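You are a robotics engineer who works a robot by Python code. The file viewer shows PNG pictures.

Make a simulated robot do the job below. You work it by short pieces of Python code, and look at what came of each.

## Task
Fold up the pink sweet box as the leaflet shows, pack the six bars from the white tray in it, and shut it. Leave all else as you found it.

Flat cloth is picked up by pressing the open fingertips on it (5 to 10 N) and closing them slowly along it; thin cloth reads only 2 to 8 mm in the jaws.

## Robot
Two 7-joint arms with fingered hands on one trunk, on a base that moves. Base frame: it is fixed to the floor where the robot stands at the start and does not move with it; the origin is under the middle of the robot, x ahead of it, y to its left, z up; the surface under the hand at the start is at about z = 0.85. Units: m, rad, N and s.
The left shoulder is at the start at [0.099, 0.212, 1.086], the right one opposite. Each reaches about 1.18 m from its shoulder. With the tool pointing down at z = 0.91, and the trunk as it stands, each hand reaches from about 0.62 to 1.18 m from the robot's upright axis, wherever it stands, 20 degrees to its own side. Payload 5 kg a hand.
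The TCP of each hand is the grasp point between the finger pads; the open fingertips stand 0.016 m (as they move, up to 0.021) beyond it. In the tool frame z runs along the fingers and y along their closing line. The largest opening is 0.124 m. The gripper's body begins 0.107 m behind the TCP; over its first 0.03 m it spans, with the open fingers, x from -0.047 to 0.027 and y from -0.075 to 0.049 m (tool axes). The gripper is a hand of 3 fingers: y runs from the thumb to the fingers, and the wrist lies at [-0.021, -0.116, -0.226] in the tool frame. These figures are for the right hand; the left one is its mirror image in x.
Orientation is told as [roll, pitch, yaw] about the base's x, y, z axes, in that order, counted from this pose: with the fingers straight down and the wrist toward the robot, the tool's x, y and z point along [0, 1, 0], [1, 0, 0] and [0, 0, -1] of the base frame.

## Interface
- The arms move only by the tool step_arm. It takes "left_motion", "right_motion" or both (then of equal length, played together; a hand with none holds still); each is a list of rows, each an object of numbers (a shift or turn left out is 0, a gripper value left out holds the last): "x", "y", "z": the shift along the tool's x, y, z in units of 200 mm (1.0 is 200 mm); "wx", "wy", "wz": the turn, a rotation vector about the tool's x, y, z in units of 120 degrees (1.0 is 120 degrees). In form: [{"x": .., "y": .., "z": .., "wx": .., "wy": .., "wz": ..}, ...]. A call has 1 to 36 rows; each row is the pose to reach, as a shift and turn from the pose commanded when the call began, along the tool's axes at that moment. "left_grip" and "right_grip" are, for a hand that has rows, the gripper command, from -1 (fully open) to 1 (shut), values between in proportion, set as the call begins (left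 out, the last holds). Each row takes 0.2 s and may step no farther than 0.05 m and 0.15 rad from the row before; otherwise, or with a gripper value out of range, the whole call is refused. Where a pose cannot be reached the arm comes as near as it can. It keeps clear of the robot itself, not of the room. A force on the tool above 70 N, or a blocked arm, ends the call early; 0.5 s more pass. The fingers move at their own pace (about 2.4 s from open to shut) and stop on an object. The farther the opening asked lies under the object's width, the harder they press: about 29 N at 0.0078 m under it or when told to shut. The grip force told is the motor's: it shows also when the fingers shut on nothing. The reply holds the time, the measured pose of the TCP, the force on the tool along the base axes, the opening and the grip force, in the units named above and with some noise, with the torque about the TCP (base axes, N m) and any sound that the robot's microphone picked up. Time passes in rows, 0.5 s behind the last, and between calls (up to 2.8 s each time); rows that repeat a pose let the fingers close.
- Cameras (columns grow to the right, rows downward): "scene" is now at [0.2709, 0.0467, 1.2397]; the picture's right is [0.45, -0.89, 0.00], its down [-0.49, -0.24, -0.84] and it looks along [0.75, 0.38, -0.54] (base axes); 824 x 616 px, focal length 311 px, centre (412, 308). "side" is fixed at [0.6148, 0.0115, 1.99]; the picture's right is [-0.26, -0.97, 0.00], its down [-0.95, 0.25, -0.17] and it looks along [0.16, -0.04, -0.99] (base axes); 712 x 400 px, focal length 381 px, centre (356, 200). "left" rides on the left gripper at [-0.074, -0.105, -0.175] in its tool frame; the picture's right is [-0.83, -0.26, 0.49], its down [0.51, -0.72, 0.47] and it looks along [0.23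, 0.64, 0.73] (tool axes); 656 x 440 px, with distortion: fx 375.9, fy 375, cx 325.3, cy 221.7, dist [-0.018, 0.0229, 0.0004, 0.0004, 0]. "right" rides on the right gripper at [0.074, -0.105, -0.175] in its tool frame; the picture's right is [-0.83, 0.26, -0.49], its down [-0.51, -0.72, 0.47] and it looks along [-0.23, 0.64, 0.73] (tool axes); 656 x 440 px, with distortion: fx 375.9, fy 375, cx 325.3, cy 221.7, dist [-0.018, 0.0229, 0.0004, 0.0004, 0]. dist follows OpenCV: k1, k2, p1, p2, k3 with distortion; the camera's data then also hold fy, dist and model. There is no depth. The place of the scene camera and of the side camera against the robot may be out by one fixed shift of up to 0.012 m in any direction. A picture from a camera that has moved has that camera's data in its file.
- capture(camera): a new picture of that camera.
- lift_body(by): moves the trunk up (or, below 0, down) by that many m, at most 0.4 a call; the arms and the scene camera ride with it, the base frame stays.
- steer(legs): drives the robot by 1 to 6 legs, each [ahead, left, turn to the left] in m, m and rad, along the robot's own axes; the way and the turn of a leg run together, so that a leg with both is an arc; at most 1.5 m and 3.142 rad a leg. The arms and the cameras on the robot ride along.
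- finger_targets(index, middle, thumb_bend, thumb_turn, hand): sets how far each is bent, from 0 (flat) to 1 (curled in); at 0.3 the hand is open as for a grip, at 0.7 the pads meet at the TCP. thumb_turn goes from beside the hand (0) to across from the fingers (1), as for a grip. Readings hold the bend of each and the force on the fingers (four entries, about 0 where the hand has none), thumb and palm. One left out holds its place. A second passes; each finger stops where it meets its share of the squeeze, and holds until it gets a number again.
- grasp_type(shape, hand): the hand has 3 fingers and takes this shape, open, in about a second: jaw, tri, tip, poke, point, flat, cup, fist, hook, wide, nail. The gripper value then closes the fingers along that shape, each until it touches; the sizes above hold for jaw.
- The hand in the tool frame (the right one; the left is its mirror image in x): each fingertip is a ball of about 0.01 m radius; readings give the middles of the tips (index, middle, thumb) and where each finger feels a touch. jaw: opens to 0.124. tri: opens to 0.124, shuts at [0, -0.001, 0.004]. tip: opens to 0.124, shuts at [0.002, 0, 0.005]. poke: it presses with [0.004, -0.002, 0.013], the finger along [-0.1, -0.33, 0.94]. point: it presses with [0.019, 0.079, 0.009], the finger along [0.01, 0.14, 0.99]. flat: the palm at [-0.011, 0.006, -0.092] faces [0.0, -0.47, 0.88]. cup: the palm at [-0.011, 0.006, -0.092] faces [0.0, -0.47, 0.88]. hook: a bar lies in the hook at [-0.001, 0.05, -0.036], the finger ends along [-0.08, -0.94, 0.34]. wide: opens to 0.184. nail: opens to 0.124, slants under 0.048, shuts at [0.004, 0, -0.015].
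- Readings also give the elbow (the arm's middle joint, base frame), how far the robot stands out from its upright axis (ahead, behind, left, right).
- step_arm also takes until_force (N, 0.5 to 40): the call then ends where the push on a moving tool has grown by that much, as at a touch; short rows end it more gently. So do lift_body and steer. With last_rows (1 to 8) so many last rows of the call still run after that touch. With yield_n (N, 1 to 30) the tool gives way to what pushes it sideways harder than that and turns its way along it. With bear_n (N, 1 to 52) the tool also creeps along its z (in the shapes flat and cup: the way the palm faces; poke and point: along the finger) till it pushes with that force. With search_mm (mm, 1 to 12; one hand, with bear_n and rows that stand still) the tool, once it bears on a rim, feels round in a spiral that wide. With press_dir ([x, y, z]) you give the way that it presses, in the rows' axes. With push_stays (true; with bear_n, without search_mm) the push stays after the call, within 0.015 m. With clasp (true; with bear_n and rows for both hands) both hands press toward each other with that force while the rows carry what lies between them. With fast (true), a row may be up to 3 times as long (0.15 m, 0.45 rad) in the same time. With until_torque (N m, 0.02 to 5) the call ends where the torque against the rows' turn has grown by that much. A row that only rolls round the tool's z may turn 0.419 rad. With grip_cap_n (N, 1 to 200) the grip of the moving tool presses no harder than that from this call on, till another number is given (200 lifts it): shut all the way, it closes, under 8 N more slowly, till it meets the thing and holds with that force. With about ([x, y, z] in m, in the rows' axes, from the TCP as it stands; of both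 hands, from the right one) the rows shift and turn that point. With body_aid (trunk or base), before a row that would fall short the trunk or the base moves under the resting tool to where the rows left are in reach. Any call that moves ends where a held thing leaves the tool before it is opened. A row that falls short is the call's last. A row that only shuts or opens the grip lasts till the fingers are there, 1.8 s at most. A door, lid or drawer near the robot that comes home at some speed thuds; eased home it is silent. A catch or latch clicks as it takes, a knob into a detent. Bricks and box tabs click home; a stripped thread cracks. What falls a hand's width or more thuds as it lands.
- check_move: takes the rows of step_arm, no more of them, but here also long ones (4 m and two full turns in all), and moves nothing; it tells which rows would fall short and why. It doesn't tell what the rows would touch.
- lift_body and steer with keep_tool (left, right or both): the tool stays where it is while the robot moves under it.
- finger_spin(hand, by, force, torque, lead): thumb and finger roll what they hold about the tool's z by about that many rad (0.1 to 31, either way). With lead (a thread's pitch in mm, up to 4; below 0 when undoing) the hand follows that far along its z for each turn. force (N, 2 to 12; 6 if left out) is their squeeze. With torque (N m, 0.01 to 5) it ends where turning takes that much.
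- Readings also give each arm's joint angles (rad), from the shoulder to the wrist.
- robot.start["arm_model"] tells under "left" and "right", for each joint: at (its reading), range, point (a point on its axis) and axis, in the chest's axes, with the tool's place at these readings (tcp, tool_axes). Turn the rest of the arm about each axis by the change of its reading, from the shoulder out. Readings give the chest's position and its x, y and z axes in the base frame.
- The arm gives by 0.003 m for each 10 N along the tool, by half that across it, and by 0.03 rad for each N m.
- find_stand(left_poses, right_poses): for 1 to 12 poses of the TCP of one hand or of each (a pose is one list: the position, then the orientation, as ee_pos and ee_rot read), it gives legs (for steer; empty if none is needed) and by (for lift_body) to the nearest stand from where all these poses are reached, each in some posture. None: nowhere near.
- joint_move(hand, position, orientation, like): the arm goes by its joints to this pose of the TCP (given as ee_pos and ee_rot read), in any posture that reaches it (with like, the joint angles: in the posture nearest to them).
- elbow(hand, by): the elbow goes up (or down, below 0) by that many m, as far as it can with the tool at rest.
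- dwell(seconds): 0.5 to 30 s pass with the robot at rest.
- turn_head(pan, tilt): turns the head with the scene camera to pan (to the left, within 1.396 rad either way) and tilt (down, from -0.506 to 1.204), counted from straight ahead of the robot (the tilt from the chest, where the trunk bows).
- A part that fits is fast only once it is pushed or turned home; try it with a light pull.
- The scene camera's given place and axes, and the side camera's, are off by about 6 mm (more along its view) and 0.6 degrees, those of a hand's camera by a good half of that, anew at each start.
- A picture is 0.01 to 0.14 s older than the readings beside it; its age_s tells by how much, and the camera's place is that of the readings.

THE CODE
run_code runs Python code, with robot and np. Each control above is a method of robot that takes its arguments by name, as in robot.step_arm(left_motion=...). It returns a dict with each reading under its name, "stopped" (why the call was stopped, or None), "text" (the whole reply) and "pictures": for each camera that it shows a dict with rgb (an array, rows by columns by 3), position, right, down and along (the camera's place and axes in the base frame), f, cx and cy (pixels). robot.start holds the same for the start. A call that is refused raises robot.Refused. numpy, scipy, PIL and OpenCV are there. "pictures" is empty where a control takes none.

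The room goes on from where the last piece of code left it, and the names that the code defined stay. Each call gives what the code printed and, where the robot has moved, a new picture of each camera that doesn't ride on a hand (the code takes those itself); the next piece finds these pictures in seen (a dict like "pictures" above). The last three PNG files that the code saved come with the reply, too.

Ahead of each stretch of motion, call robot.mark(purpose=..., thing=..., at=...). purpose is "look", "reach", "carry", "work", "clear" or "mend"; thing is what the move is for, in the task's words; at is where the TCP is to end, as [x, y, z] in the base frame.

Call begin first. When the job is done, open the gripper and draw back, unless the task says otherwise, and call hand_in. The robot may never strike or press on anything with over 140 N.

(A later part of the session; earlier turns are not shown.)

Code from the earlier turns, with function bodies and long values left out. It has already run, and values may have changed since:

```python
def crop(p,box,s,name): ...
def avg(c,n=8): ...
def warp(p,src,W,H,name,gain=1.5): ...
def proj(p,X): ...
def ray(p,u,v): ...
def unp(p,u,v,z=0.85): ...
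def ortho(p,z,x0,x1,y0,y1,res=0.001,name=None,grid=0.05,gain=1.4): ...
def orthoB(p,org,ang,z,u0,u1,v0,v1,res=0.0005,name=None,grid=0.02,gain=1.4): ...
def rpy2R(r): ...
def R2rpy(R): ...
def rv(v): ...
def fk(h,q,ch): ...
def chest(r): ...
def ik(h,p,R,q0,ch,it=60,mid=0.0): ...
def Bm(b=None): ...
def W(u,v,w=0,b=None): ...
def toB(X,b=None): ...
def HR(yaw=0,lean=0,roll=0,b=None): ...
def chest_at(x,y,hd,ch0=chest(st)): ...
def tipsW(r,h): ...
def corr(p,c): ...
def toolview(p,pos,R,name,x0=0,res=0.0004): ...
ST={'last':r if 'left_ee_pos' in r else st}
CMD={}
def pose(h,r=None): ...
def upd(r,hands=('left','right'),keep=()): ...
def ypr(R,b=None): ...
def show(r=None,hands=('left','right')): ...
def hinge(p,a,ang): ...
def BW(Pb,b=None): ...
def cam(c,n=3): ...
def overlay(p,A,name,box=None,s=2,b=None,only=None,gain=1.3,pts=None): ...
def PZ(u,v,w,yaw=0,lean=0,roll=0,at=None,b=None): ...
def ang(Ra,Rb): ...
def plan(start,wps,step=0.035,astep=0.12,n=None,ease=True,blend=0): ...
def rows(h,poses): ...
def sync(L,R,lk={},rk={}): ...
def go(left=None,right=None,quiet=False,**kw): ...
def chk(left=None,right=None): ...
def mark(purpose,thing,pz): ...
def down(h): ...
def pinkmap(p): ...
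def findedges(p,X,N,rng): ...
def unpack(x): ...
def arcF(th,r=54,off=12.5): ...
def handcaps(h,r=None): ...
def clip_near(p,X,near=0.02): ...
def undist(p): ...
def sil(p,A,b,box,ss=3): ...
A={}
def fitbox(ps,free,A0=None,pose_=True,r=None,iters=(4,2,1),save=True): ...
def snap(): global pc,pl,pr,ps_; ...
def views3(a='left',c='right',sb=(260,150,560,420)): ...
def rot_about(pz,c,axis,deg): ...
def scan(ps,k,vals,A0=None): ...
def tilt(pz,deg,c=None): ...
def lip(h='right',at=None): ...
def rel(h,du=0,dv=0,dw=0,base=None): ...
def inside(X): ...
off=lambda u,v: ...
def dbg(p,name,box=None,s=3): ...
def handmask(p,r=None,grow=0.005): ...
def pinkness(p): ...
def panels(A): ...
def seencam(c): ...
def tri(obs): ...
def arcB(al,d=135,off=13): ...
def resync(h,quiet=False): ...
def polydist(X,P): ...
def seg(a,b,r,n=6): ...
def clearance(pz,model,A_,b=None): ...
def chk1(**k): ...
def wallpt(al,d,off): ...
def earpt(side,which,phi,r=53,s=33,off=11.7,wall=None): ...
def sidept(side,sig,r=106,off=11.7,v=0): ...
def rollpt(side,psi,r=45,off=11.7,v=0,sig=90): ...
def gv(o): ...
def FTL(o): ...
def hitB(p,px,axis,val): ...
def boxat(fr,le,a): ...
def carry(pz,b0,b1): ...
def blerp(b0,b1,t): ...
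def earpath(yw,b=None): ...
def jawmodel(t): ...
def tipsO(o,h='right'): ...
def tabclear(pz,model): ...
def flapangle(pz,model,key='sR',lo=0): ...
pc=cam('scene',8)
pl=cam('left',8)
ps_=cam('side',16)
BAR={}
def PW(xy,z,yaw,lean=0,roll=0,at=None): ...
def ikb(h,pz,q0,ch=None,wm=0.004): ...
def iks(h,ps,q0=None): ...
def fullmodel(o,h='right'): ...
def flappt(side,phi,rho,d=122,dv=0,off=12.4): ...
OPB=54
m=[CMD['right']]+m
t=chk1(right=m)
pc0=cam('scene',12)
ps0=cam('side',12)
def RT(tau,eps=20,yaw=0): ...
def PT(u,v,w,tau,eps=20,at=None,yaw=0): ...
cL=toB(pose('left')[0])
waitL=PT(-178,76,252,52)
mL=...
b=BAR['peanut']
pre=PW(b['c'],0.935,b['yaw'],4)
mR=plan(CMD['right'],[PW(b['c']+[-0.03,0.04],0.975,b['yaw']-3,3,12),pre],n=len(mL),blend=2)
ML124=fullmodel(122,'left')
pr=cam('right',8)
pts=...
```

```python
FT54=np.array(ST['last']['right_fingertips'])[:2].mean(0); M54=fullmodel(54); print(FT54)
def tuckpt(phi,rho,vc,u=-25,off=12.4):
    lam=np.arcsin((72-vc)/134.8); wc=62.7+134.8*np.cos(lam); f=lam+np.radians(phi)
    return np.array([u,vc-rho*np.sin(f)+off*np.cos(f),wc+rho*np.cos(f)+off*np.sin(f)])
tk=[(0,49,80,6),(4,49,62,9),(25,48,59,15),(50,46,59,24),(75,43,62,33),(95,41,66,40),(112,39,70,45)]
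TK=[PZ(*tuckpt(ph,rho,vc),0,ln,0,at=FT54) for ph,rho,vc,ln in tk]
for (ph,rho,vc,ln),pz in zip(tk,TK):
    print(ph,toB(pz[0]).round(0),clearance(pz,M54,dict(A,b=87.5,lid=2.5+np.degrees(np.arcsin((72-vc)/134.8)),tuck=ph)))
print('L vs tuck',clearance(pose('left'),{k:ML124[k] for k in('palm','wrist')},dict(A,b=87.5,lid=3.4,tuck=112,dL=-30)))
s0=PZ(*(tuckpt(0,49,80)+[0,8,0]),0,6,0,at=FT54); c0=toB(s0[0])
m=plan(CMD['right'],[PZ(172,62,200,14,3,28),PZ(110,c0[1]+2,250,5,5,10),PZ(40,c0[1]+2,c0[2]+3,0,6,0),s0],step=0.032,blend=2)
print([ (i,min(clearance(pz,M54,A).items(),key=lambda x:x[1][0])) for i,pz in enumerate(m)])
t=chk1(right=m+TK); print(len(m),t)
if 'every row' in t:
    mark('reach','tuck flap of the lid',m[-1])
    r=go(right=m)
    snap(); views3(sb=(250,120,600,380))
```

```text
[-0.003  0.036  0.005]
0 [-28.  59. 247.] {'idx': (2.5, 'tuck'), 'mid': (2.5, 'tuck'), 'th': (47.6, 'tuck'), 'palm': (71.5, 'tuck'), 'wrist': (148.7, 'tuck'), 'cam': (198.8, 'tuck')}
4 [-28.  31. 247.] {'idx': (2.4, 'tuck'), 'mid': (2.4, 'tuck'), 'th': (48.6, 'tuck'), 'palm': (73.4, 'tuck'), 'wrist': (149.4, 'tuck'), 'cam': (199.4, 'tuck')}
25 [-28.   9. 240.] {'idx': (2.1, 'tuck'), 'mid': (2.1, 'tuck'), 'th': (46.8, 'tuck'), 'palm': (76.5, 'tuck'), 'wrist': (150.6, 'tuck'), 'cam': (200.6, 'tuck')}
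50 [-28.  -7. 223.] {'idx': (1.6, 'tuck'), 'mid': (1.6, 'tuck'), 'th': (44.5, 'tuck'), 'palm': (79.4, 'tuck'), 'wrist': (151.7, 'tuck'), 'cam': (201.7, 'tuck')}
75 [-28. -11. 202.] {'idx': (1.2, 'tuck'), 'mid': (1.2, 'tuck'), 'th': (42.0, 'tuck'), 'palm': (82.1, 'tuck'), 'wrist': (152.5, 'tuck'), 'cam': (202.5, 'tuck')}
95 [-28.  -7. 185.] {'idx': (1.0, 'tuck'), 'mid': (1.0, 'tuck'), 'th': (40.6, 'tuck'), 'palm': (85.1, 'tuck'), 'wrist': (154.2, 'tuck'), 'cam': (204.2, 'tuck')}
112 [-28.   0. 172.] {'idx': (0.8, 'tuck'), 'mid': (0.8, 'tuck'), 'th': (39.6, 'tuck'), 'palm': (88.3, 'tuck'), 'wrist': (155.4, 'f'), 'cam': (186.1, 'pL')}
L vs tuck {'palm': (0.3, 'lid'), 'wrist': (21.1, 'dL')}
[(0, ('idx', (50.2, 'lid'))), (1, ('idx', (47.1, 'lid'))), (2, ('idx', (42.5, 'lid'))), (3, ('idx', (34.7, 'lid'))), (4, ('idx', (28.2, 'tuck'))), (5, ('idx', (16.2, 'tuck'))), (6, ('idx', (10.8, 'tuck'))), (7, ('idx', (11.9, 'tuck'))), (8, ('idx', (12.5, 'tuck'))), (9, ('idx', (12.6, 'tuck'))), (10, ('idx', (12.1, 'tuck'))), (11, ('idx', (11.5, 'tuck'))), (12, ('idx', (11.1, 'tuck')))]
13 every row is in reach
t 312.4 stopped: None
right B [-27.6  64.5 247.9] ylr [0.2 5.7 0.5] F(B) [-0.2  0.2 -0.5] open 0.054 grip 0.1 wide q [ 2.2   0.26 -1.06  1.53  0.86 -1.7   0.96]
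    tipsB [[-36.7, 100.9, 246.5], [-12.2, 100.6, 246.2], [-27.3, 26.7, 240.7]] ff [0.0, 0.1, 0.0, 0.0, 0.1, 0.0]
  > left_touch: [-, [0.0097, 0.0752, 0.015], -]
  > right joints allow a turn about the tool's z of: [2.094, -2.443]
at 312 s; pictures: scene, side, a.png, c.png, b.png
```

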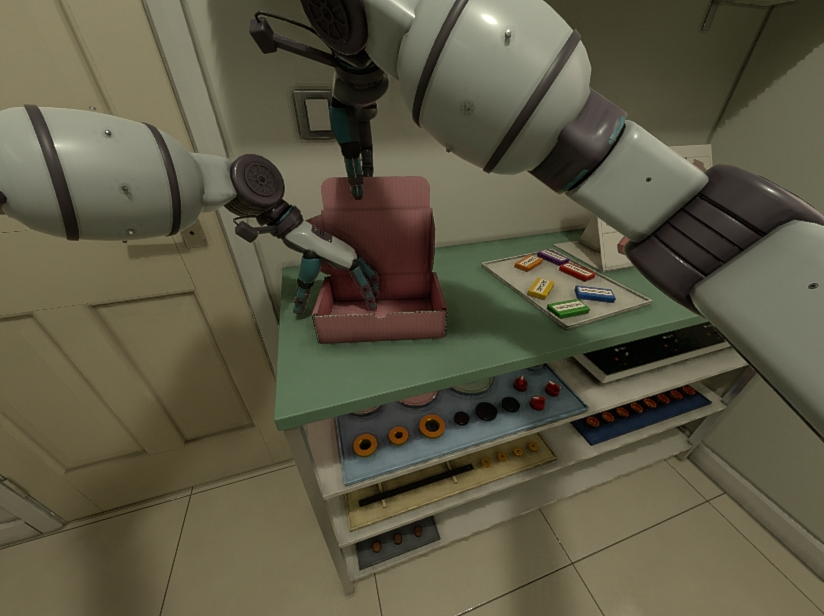

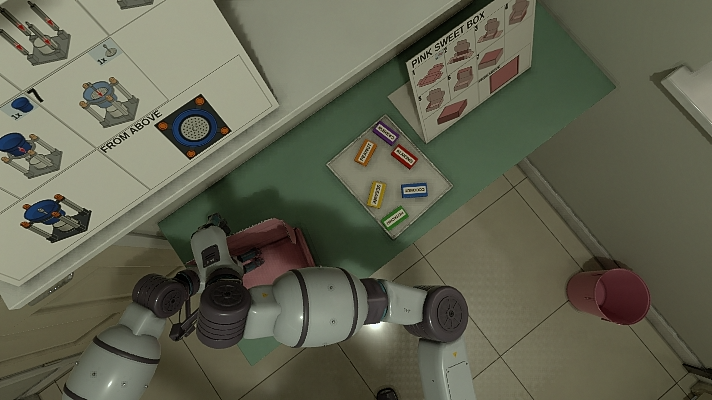

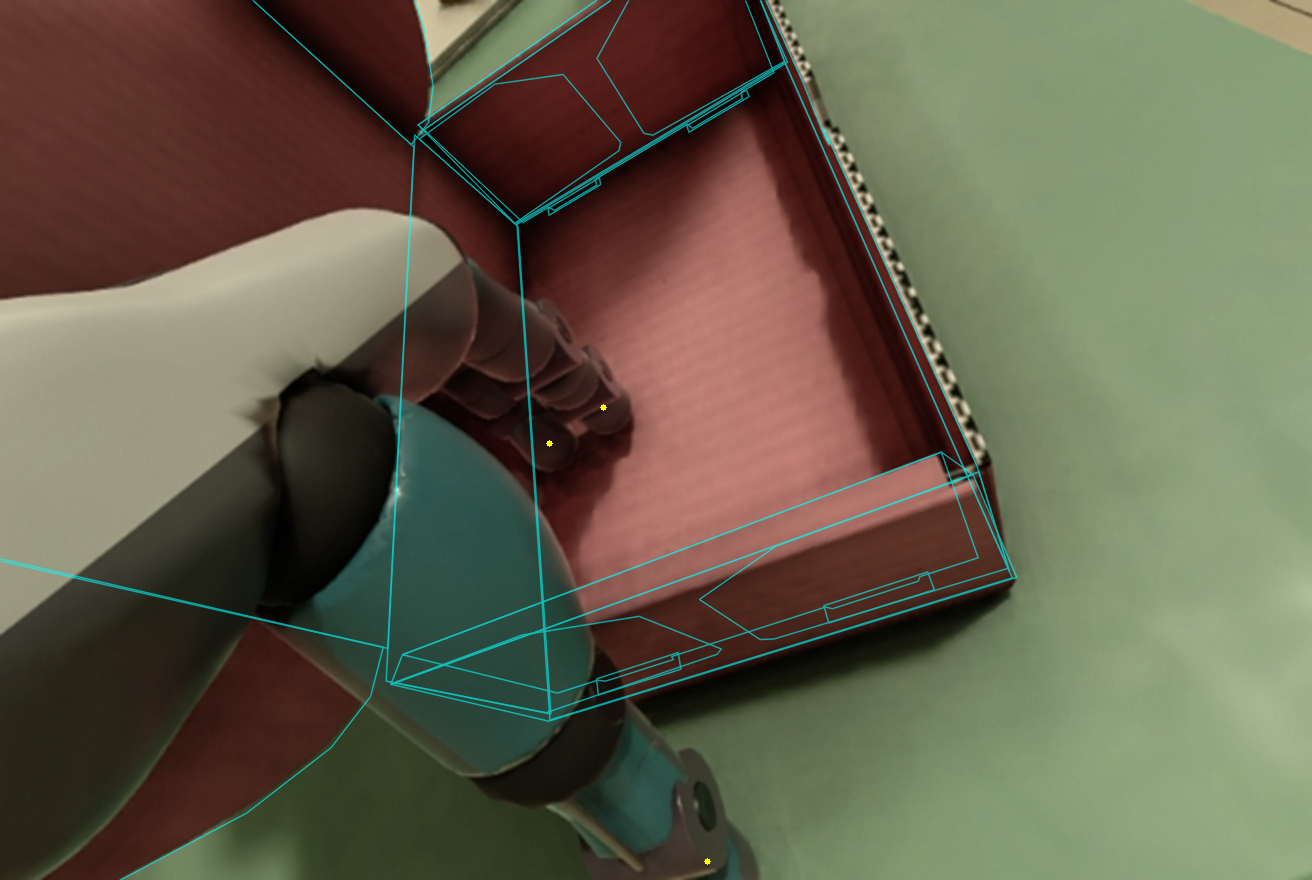

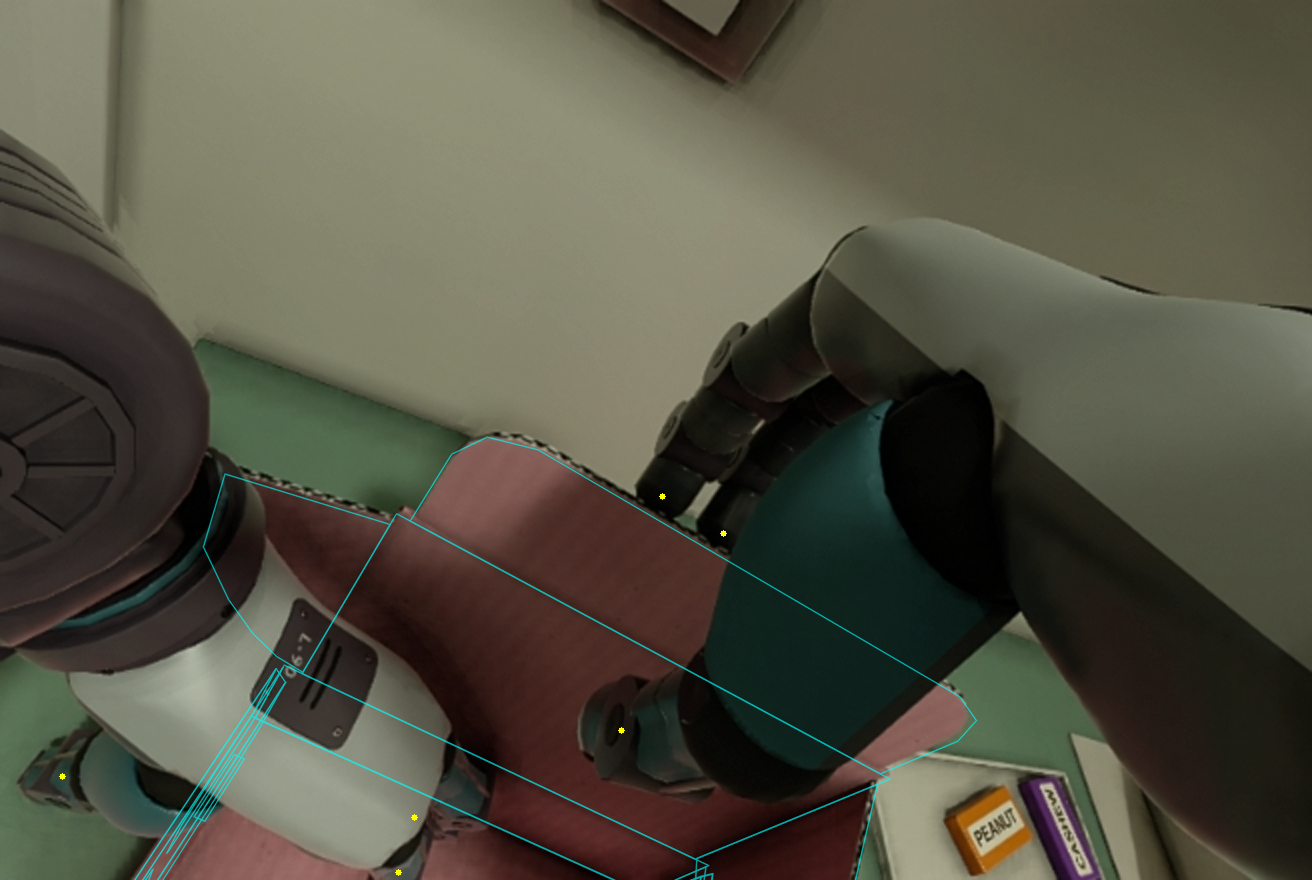

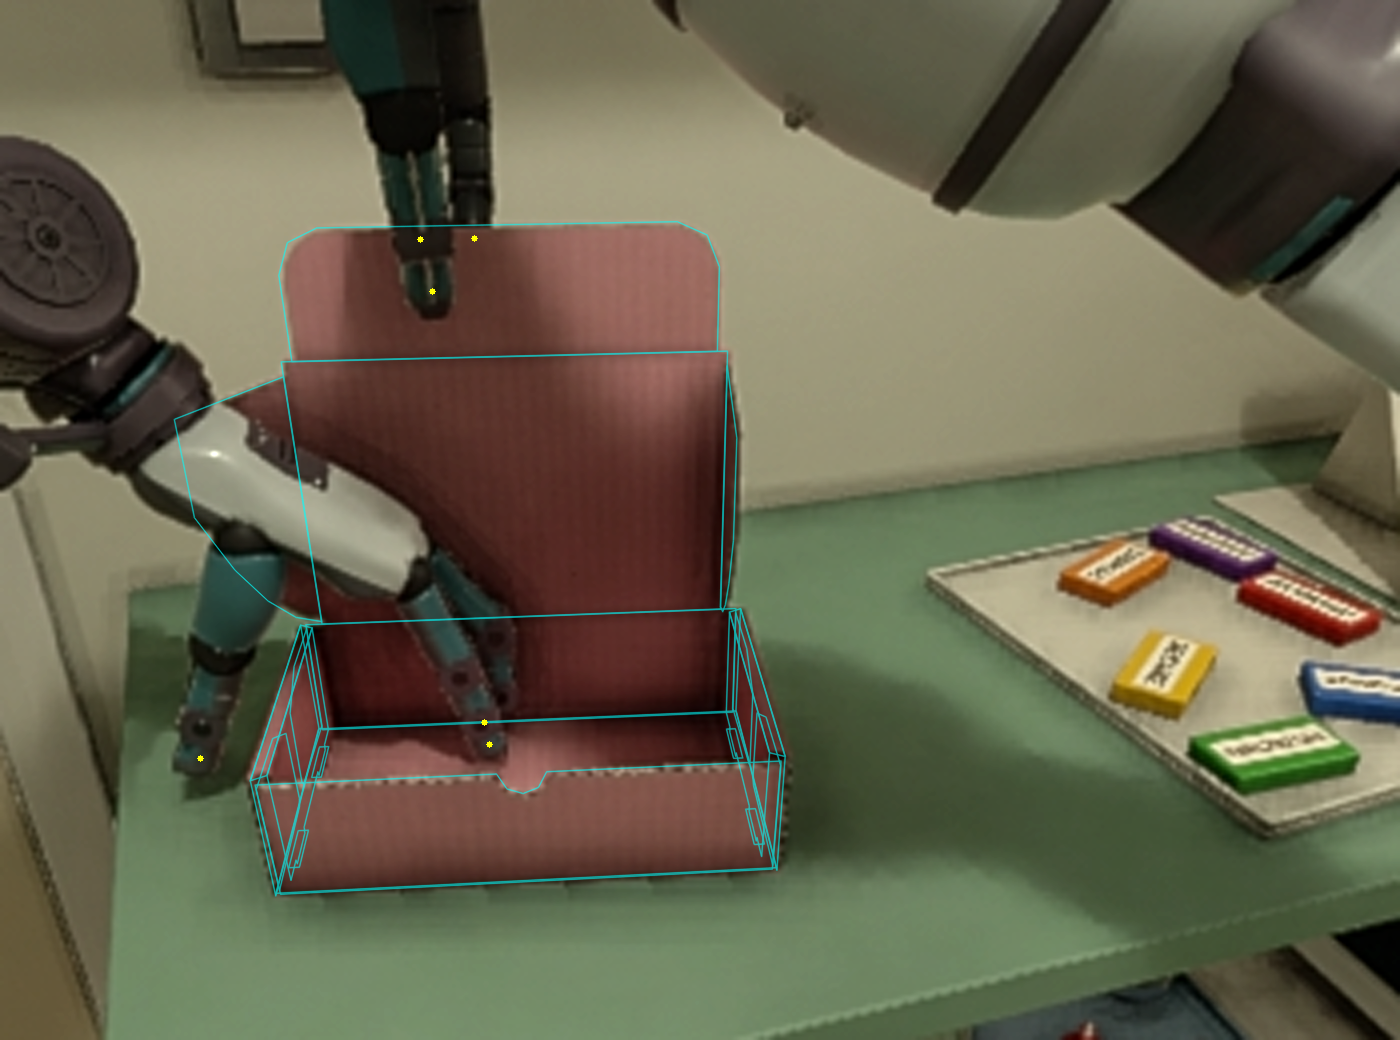

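```python
TV=[cam('right',8)]; pc0=cam('scene',12); ps0=cam('side',12)
m=plan(CMD['right'],TK[:4],step=0.011,blend=1)
t=chk1(right=m); print(len(m),t)
if 'every row' in t:
    mark('work','tuck flap of the lid',m[-1])
    r=go(right=m,quiet=True); show(r)
    A.update(b=87.5,lid=8,tuck=48); snap(); fitbox([pl,pr,pc,ps_],['lid','tuck']); views3(sb=(250,120,600,380))
```

```text
10 every row is in reach
t 314.9 stopped: None
left B [-91.6  23.9  18.3] ylr [-79.9  -3.    2.3] F(B) [-0.9 -8.  16.7] open 0.1218 grip 0.1 jaw q [-0.6   2.38  1.1   1.58  2.2  -0.86 -0.78]
    tipsB [[-19.8, 27.7, 10.2], [-23.1, 52.2, 9.4], [-162.3, 11.1, 20.0]] ff [0.0, 15.5, 0.0, 0.0, 0.0, 5.0]
right B [-27.5  -9.2 228. ] ylr [ 0.4 24.1  0.6] F(B) [0.2 3.6 4.8] open 0.0545 grip 0.1 wide q [ 2.13  0.39 -1.14  1.96  0.59 -1.69  1.19]
    tipsB [[-37.3, 27.2, 238.7], [-11.6, 27.3, 239.2], [-27.1, -42.8, 209.2]] ff [3.4, 2.6, 0.1, 0.0, 0.1, 0.0]
  > left_touch: [-, [0.0099, 0.0756, 0.0148], -]
  > right_touch: [[0.0093, 0.0303, 0.006], [-0.0164, 0.029, 0.0066], -]
  > right joints allow a turn about the tool's z of: [1.745, -4.189]
shift [-0.  -2.3] turn -0.97 {'lid': 9.8, 'tuck': 32.7} info [4.2  3.99 2.42 4.27 1.8 ]
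at 315 s; pictures: scene, side, a.png, c.png, b.png
```

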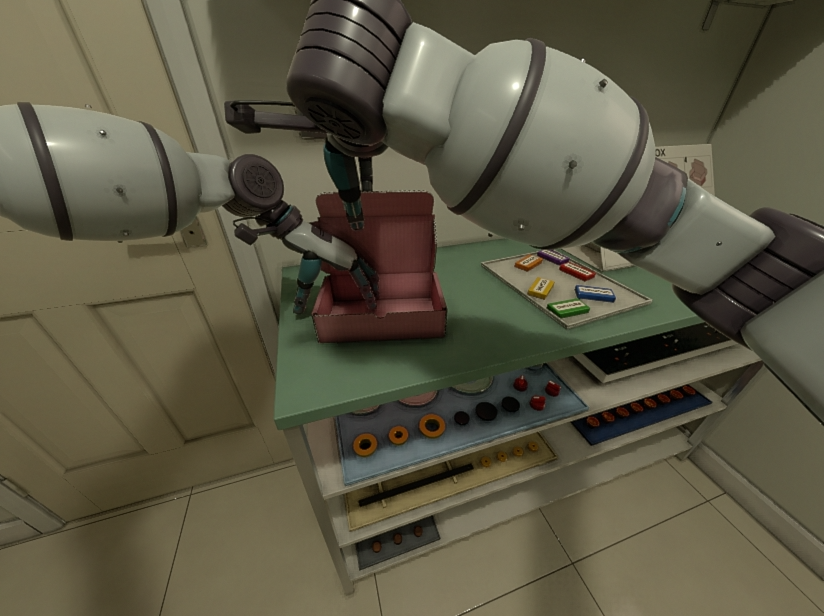

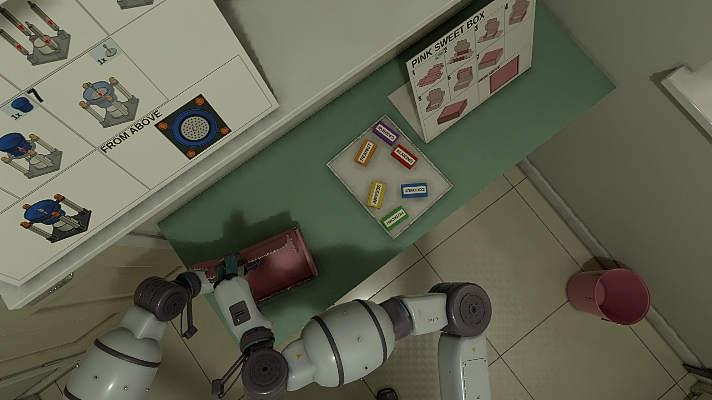

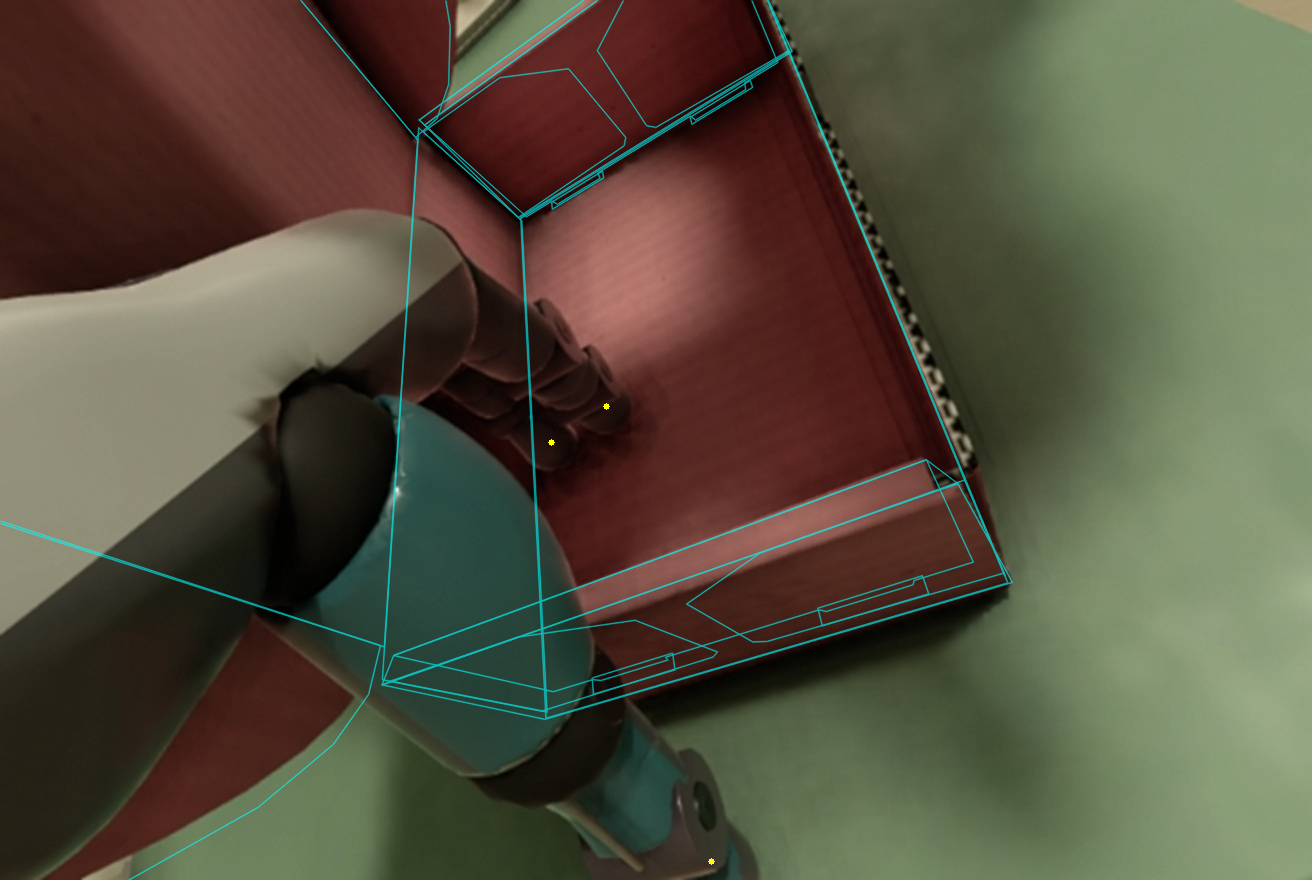

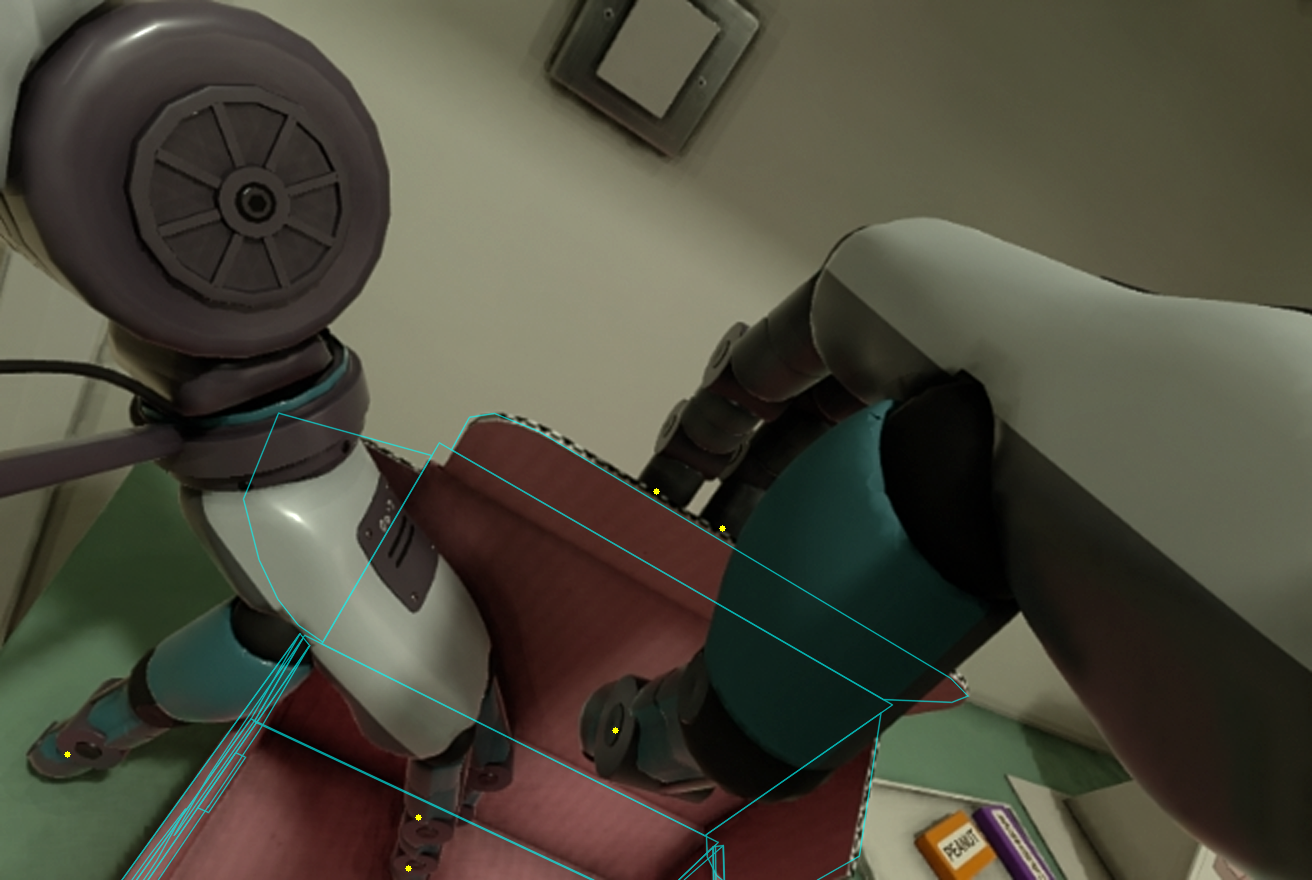

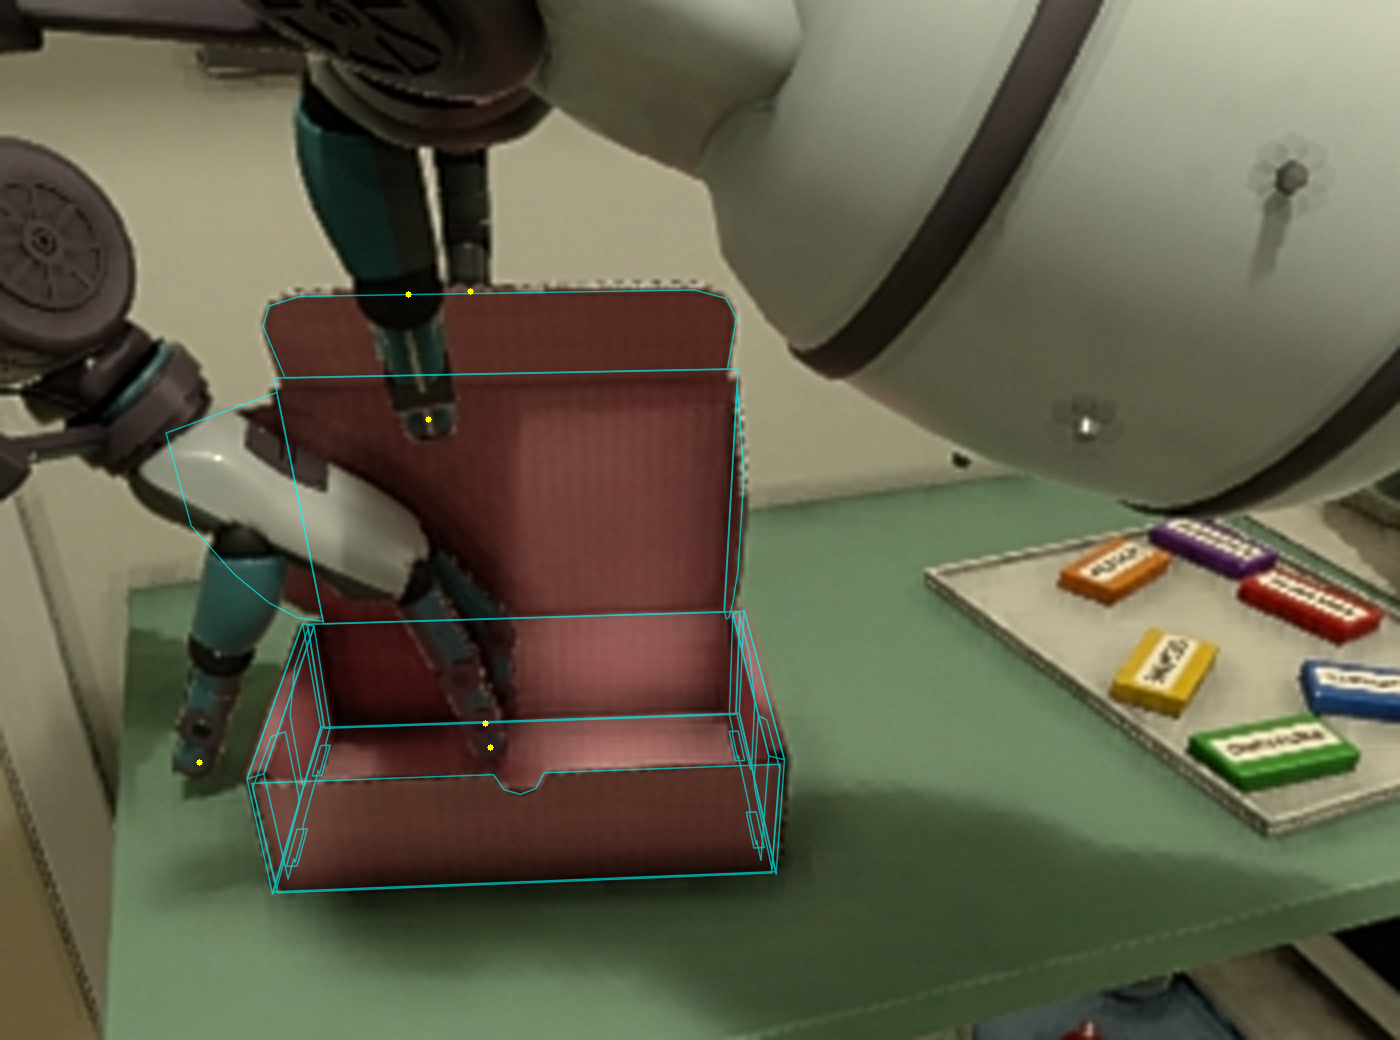

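```python
resync('right')
tk=[(45,46,46,30),(68,44,48,37),(88,42,52,43),(104,40,56,48)]
TK=[PZ(*tuckpt(ph,rho,vc),0,ln,0,at=FT54) for ph,rho,vc,ln in tk]
m=plan(CMD['right'],TK,step=0.008,blend=1)
t=chk1(right=m); print(len(m),t)
if 'every row' in t:
    mark('work','tuck flap of the lid',m[-1])
    r=go(right=m,quiet=True,until_force=8); show(r)
    A.update(b=87.5,lid=9,tuck=100,dL=-10); snap(); views3(sb=(250,120,600,380))
```

```text
right cmd [-27.   -6.7 225.3] [ 1.2 23.7  0.3] meas [-27.3  -7.4 228. ] [ 1.4 24.1  0.6] res 0.0009
11 every row is in reach
t 318.1 stopped: None
left B [-92.4  26.7  17.8] ylr [-78.7  -3.1   1. ] F(B) [ 0.6  1.4 16.5] open 0.1213 grip 0.1 jaw q [-0.61  2.39  1.11  1.56  2.22 -0.87 -0.78]
    tipsB [[-20.7, 31.9, 9.8], [-25.0, 56.3, 10.2], [-162.9, 12.3, 19.6]] ff [0.0, 16.3, 0.0, 0.1, 0.0, 0.0]
right B [-27.5 -14.3 173.8] ylr [ 0.3 48.5 -0.1] F(B) [-0.4 -0.4  4.9] open 0.0535 grip 0.2 wide q [ 2.02  0.45 -1.38  2.15 -0.01 -1.63  1.39]
    tipsB [[-35.8, 13.0, 197.6], [-11.4, 14.6, 199.0], [-27.2, -37.2, 142.9]] ff [0.6, 4.4, 0.0, 0.0, 0.0, 0.0]
  > left_touch: [-, [0.0096, 0.0742, 0.0153], -]
  > right_touch: [[0.0079, 0.0299, 0.0118], [-0.0182, 0.036, 0.0159], -]
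  > right joints allow a turn about the tool's z of: [0.524, -4.887]
at 318 s; pictures: scene, side, a.png, c.png, b.png
```

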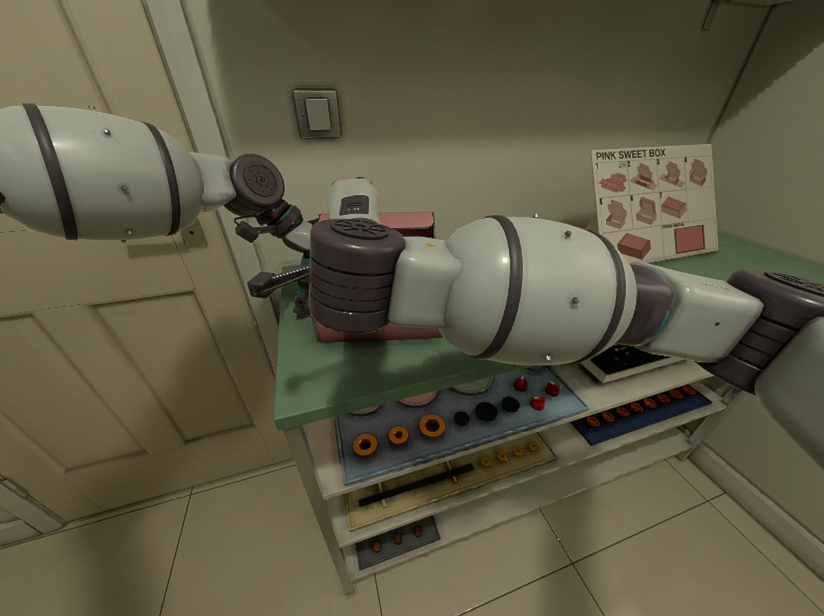

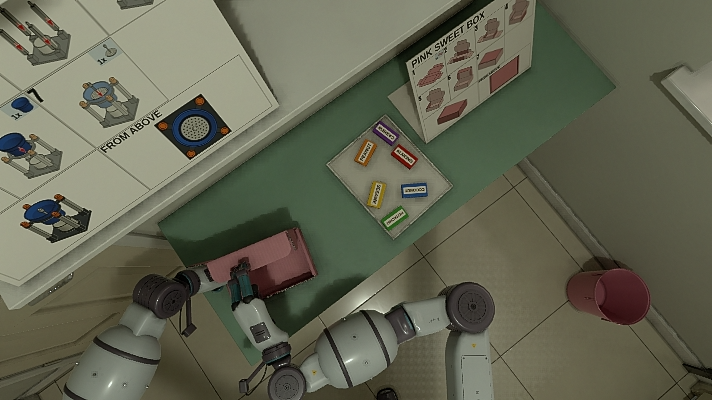

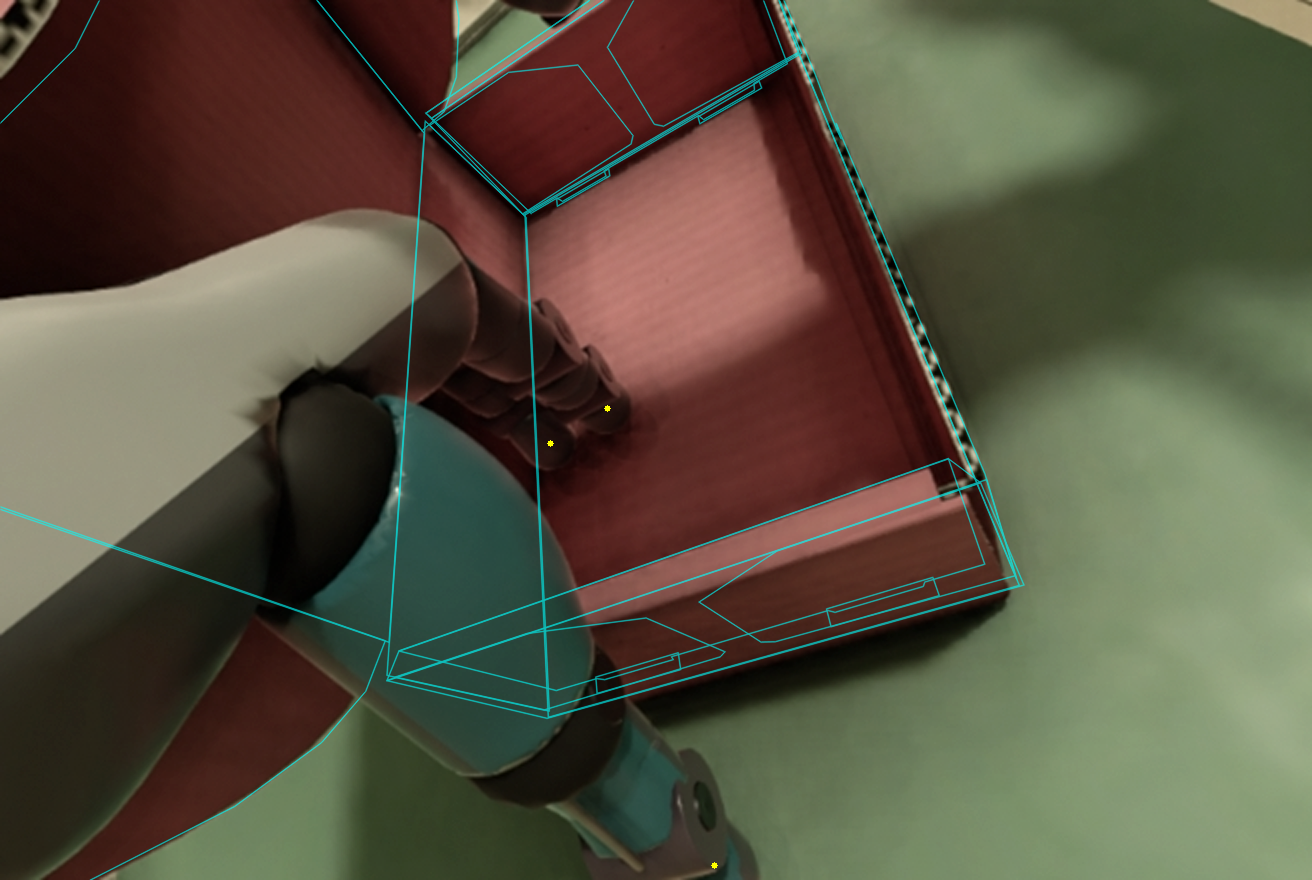

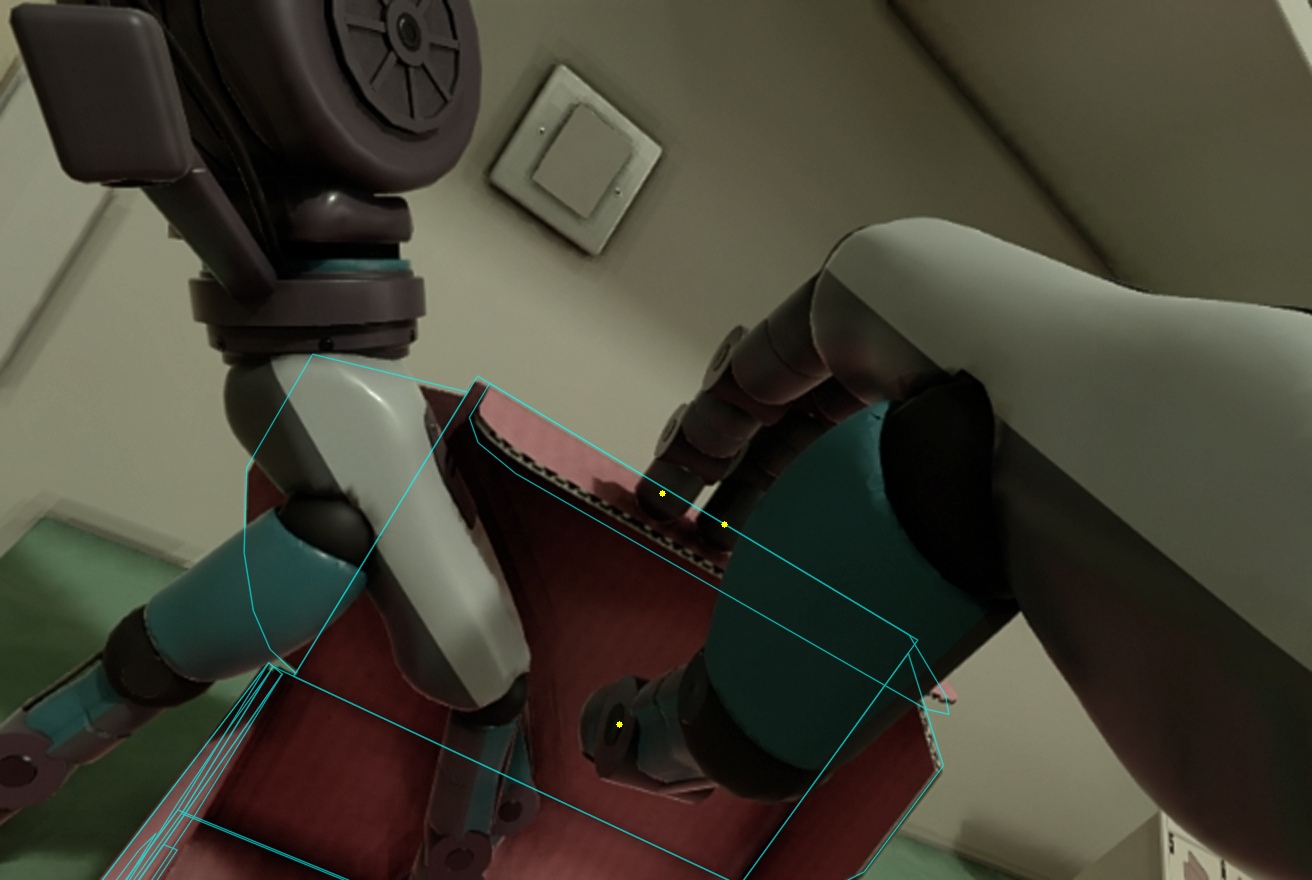

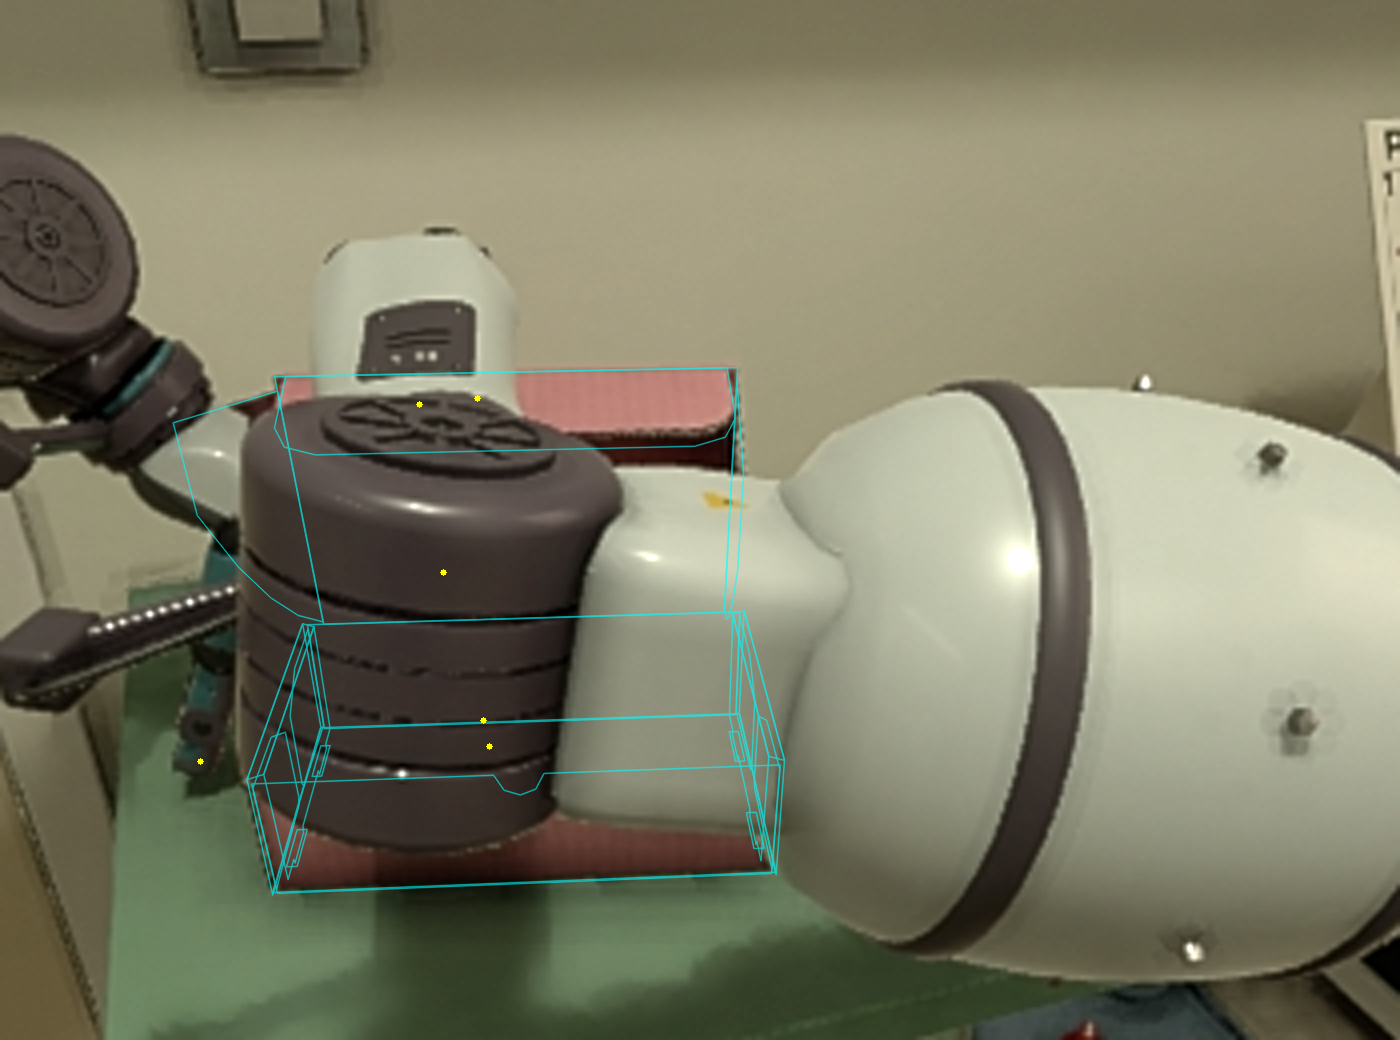

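```python
m=plan(CMD['right'],[PZ(*tuckpt(114,40,65,off=10.8),0,50,0,at=FT54)],n=4)
print(toB(m[-1][0]+m[-1][1]@FT54))
t=chk1(right=m); print(len(m),t)
if 'every row' in t:
    mark('work','tuck flap of the lid',m[-1])
    r=go(right=m,quiet=True,until_force=6); show(r)
    A.update(b=87.5,lid=5.5,tuck=113,dL=-5); snap(); views3(sb=(250,120,600,380))
```

```text
[-25.     24.453 188.798]
4 every row is in reach
t 319.5 stopped: None
left B [-92.2  26.7  18.2] ylr [-78.9  -3.3   0.9] F(B) [ 1.1  0.9 16.8] open 0.1214 grip 0.2 jaw q [-0.61  2.39  1.11  1.56  2.22 -0.88 -0.79]
    tipsB [[-20.4, 31.7, 10.0], [-25.3, 55.8, 8.7], [-162.7, 12.7, 20.2]] ff [0.0, 16.8, 0.0, 0.1, 0.0, 0.0]
right B [-28.3  -3.8 167. ] ylr [ 0.4 50.8  0. ] F(B) [ 0.1 -1.1  5.3] open 0.0531 grip 0.0 wide q [ 2.01  0.46 -1.41  2.13 -0.07 -1.59  1.42]
    tipsB [[-36.5, 23.0, 192.7], [-12.2, 22.8, 192.0], [-27.9, -25.4, 135.2]] ff [0.0, 5.0, 0.0, 0.0, 0.1, 0.0]
  > left_touch: [-, [0.0105, 0.0752, 0.015], -]
  > right_touch: [-, [-0.0169, 0.034, 0.016], -]
  > right joints allow a turn about the tool's z of: [1.571, -1.745]
at 320 s; pictures: scene, side, a.png, c.png, b.png
```

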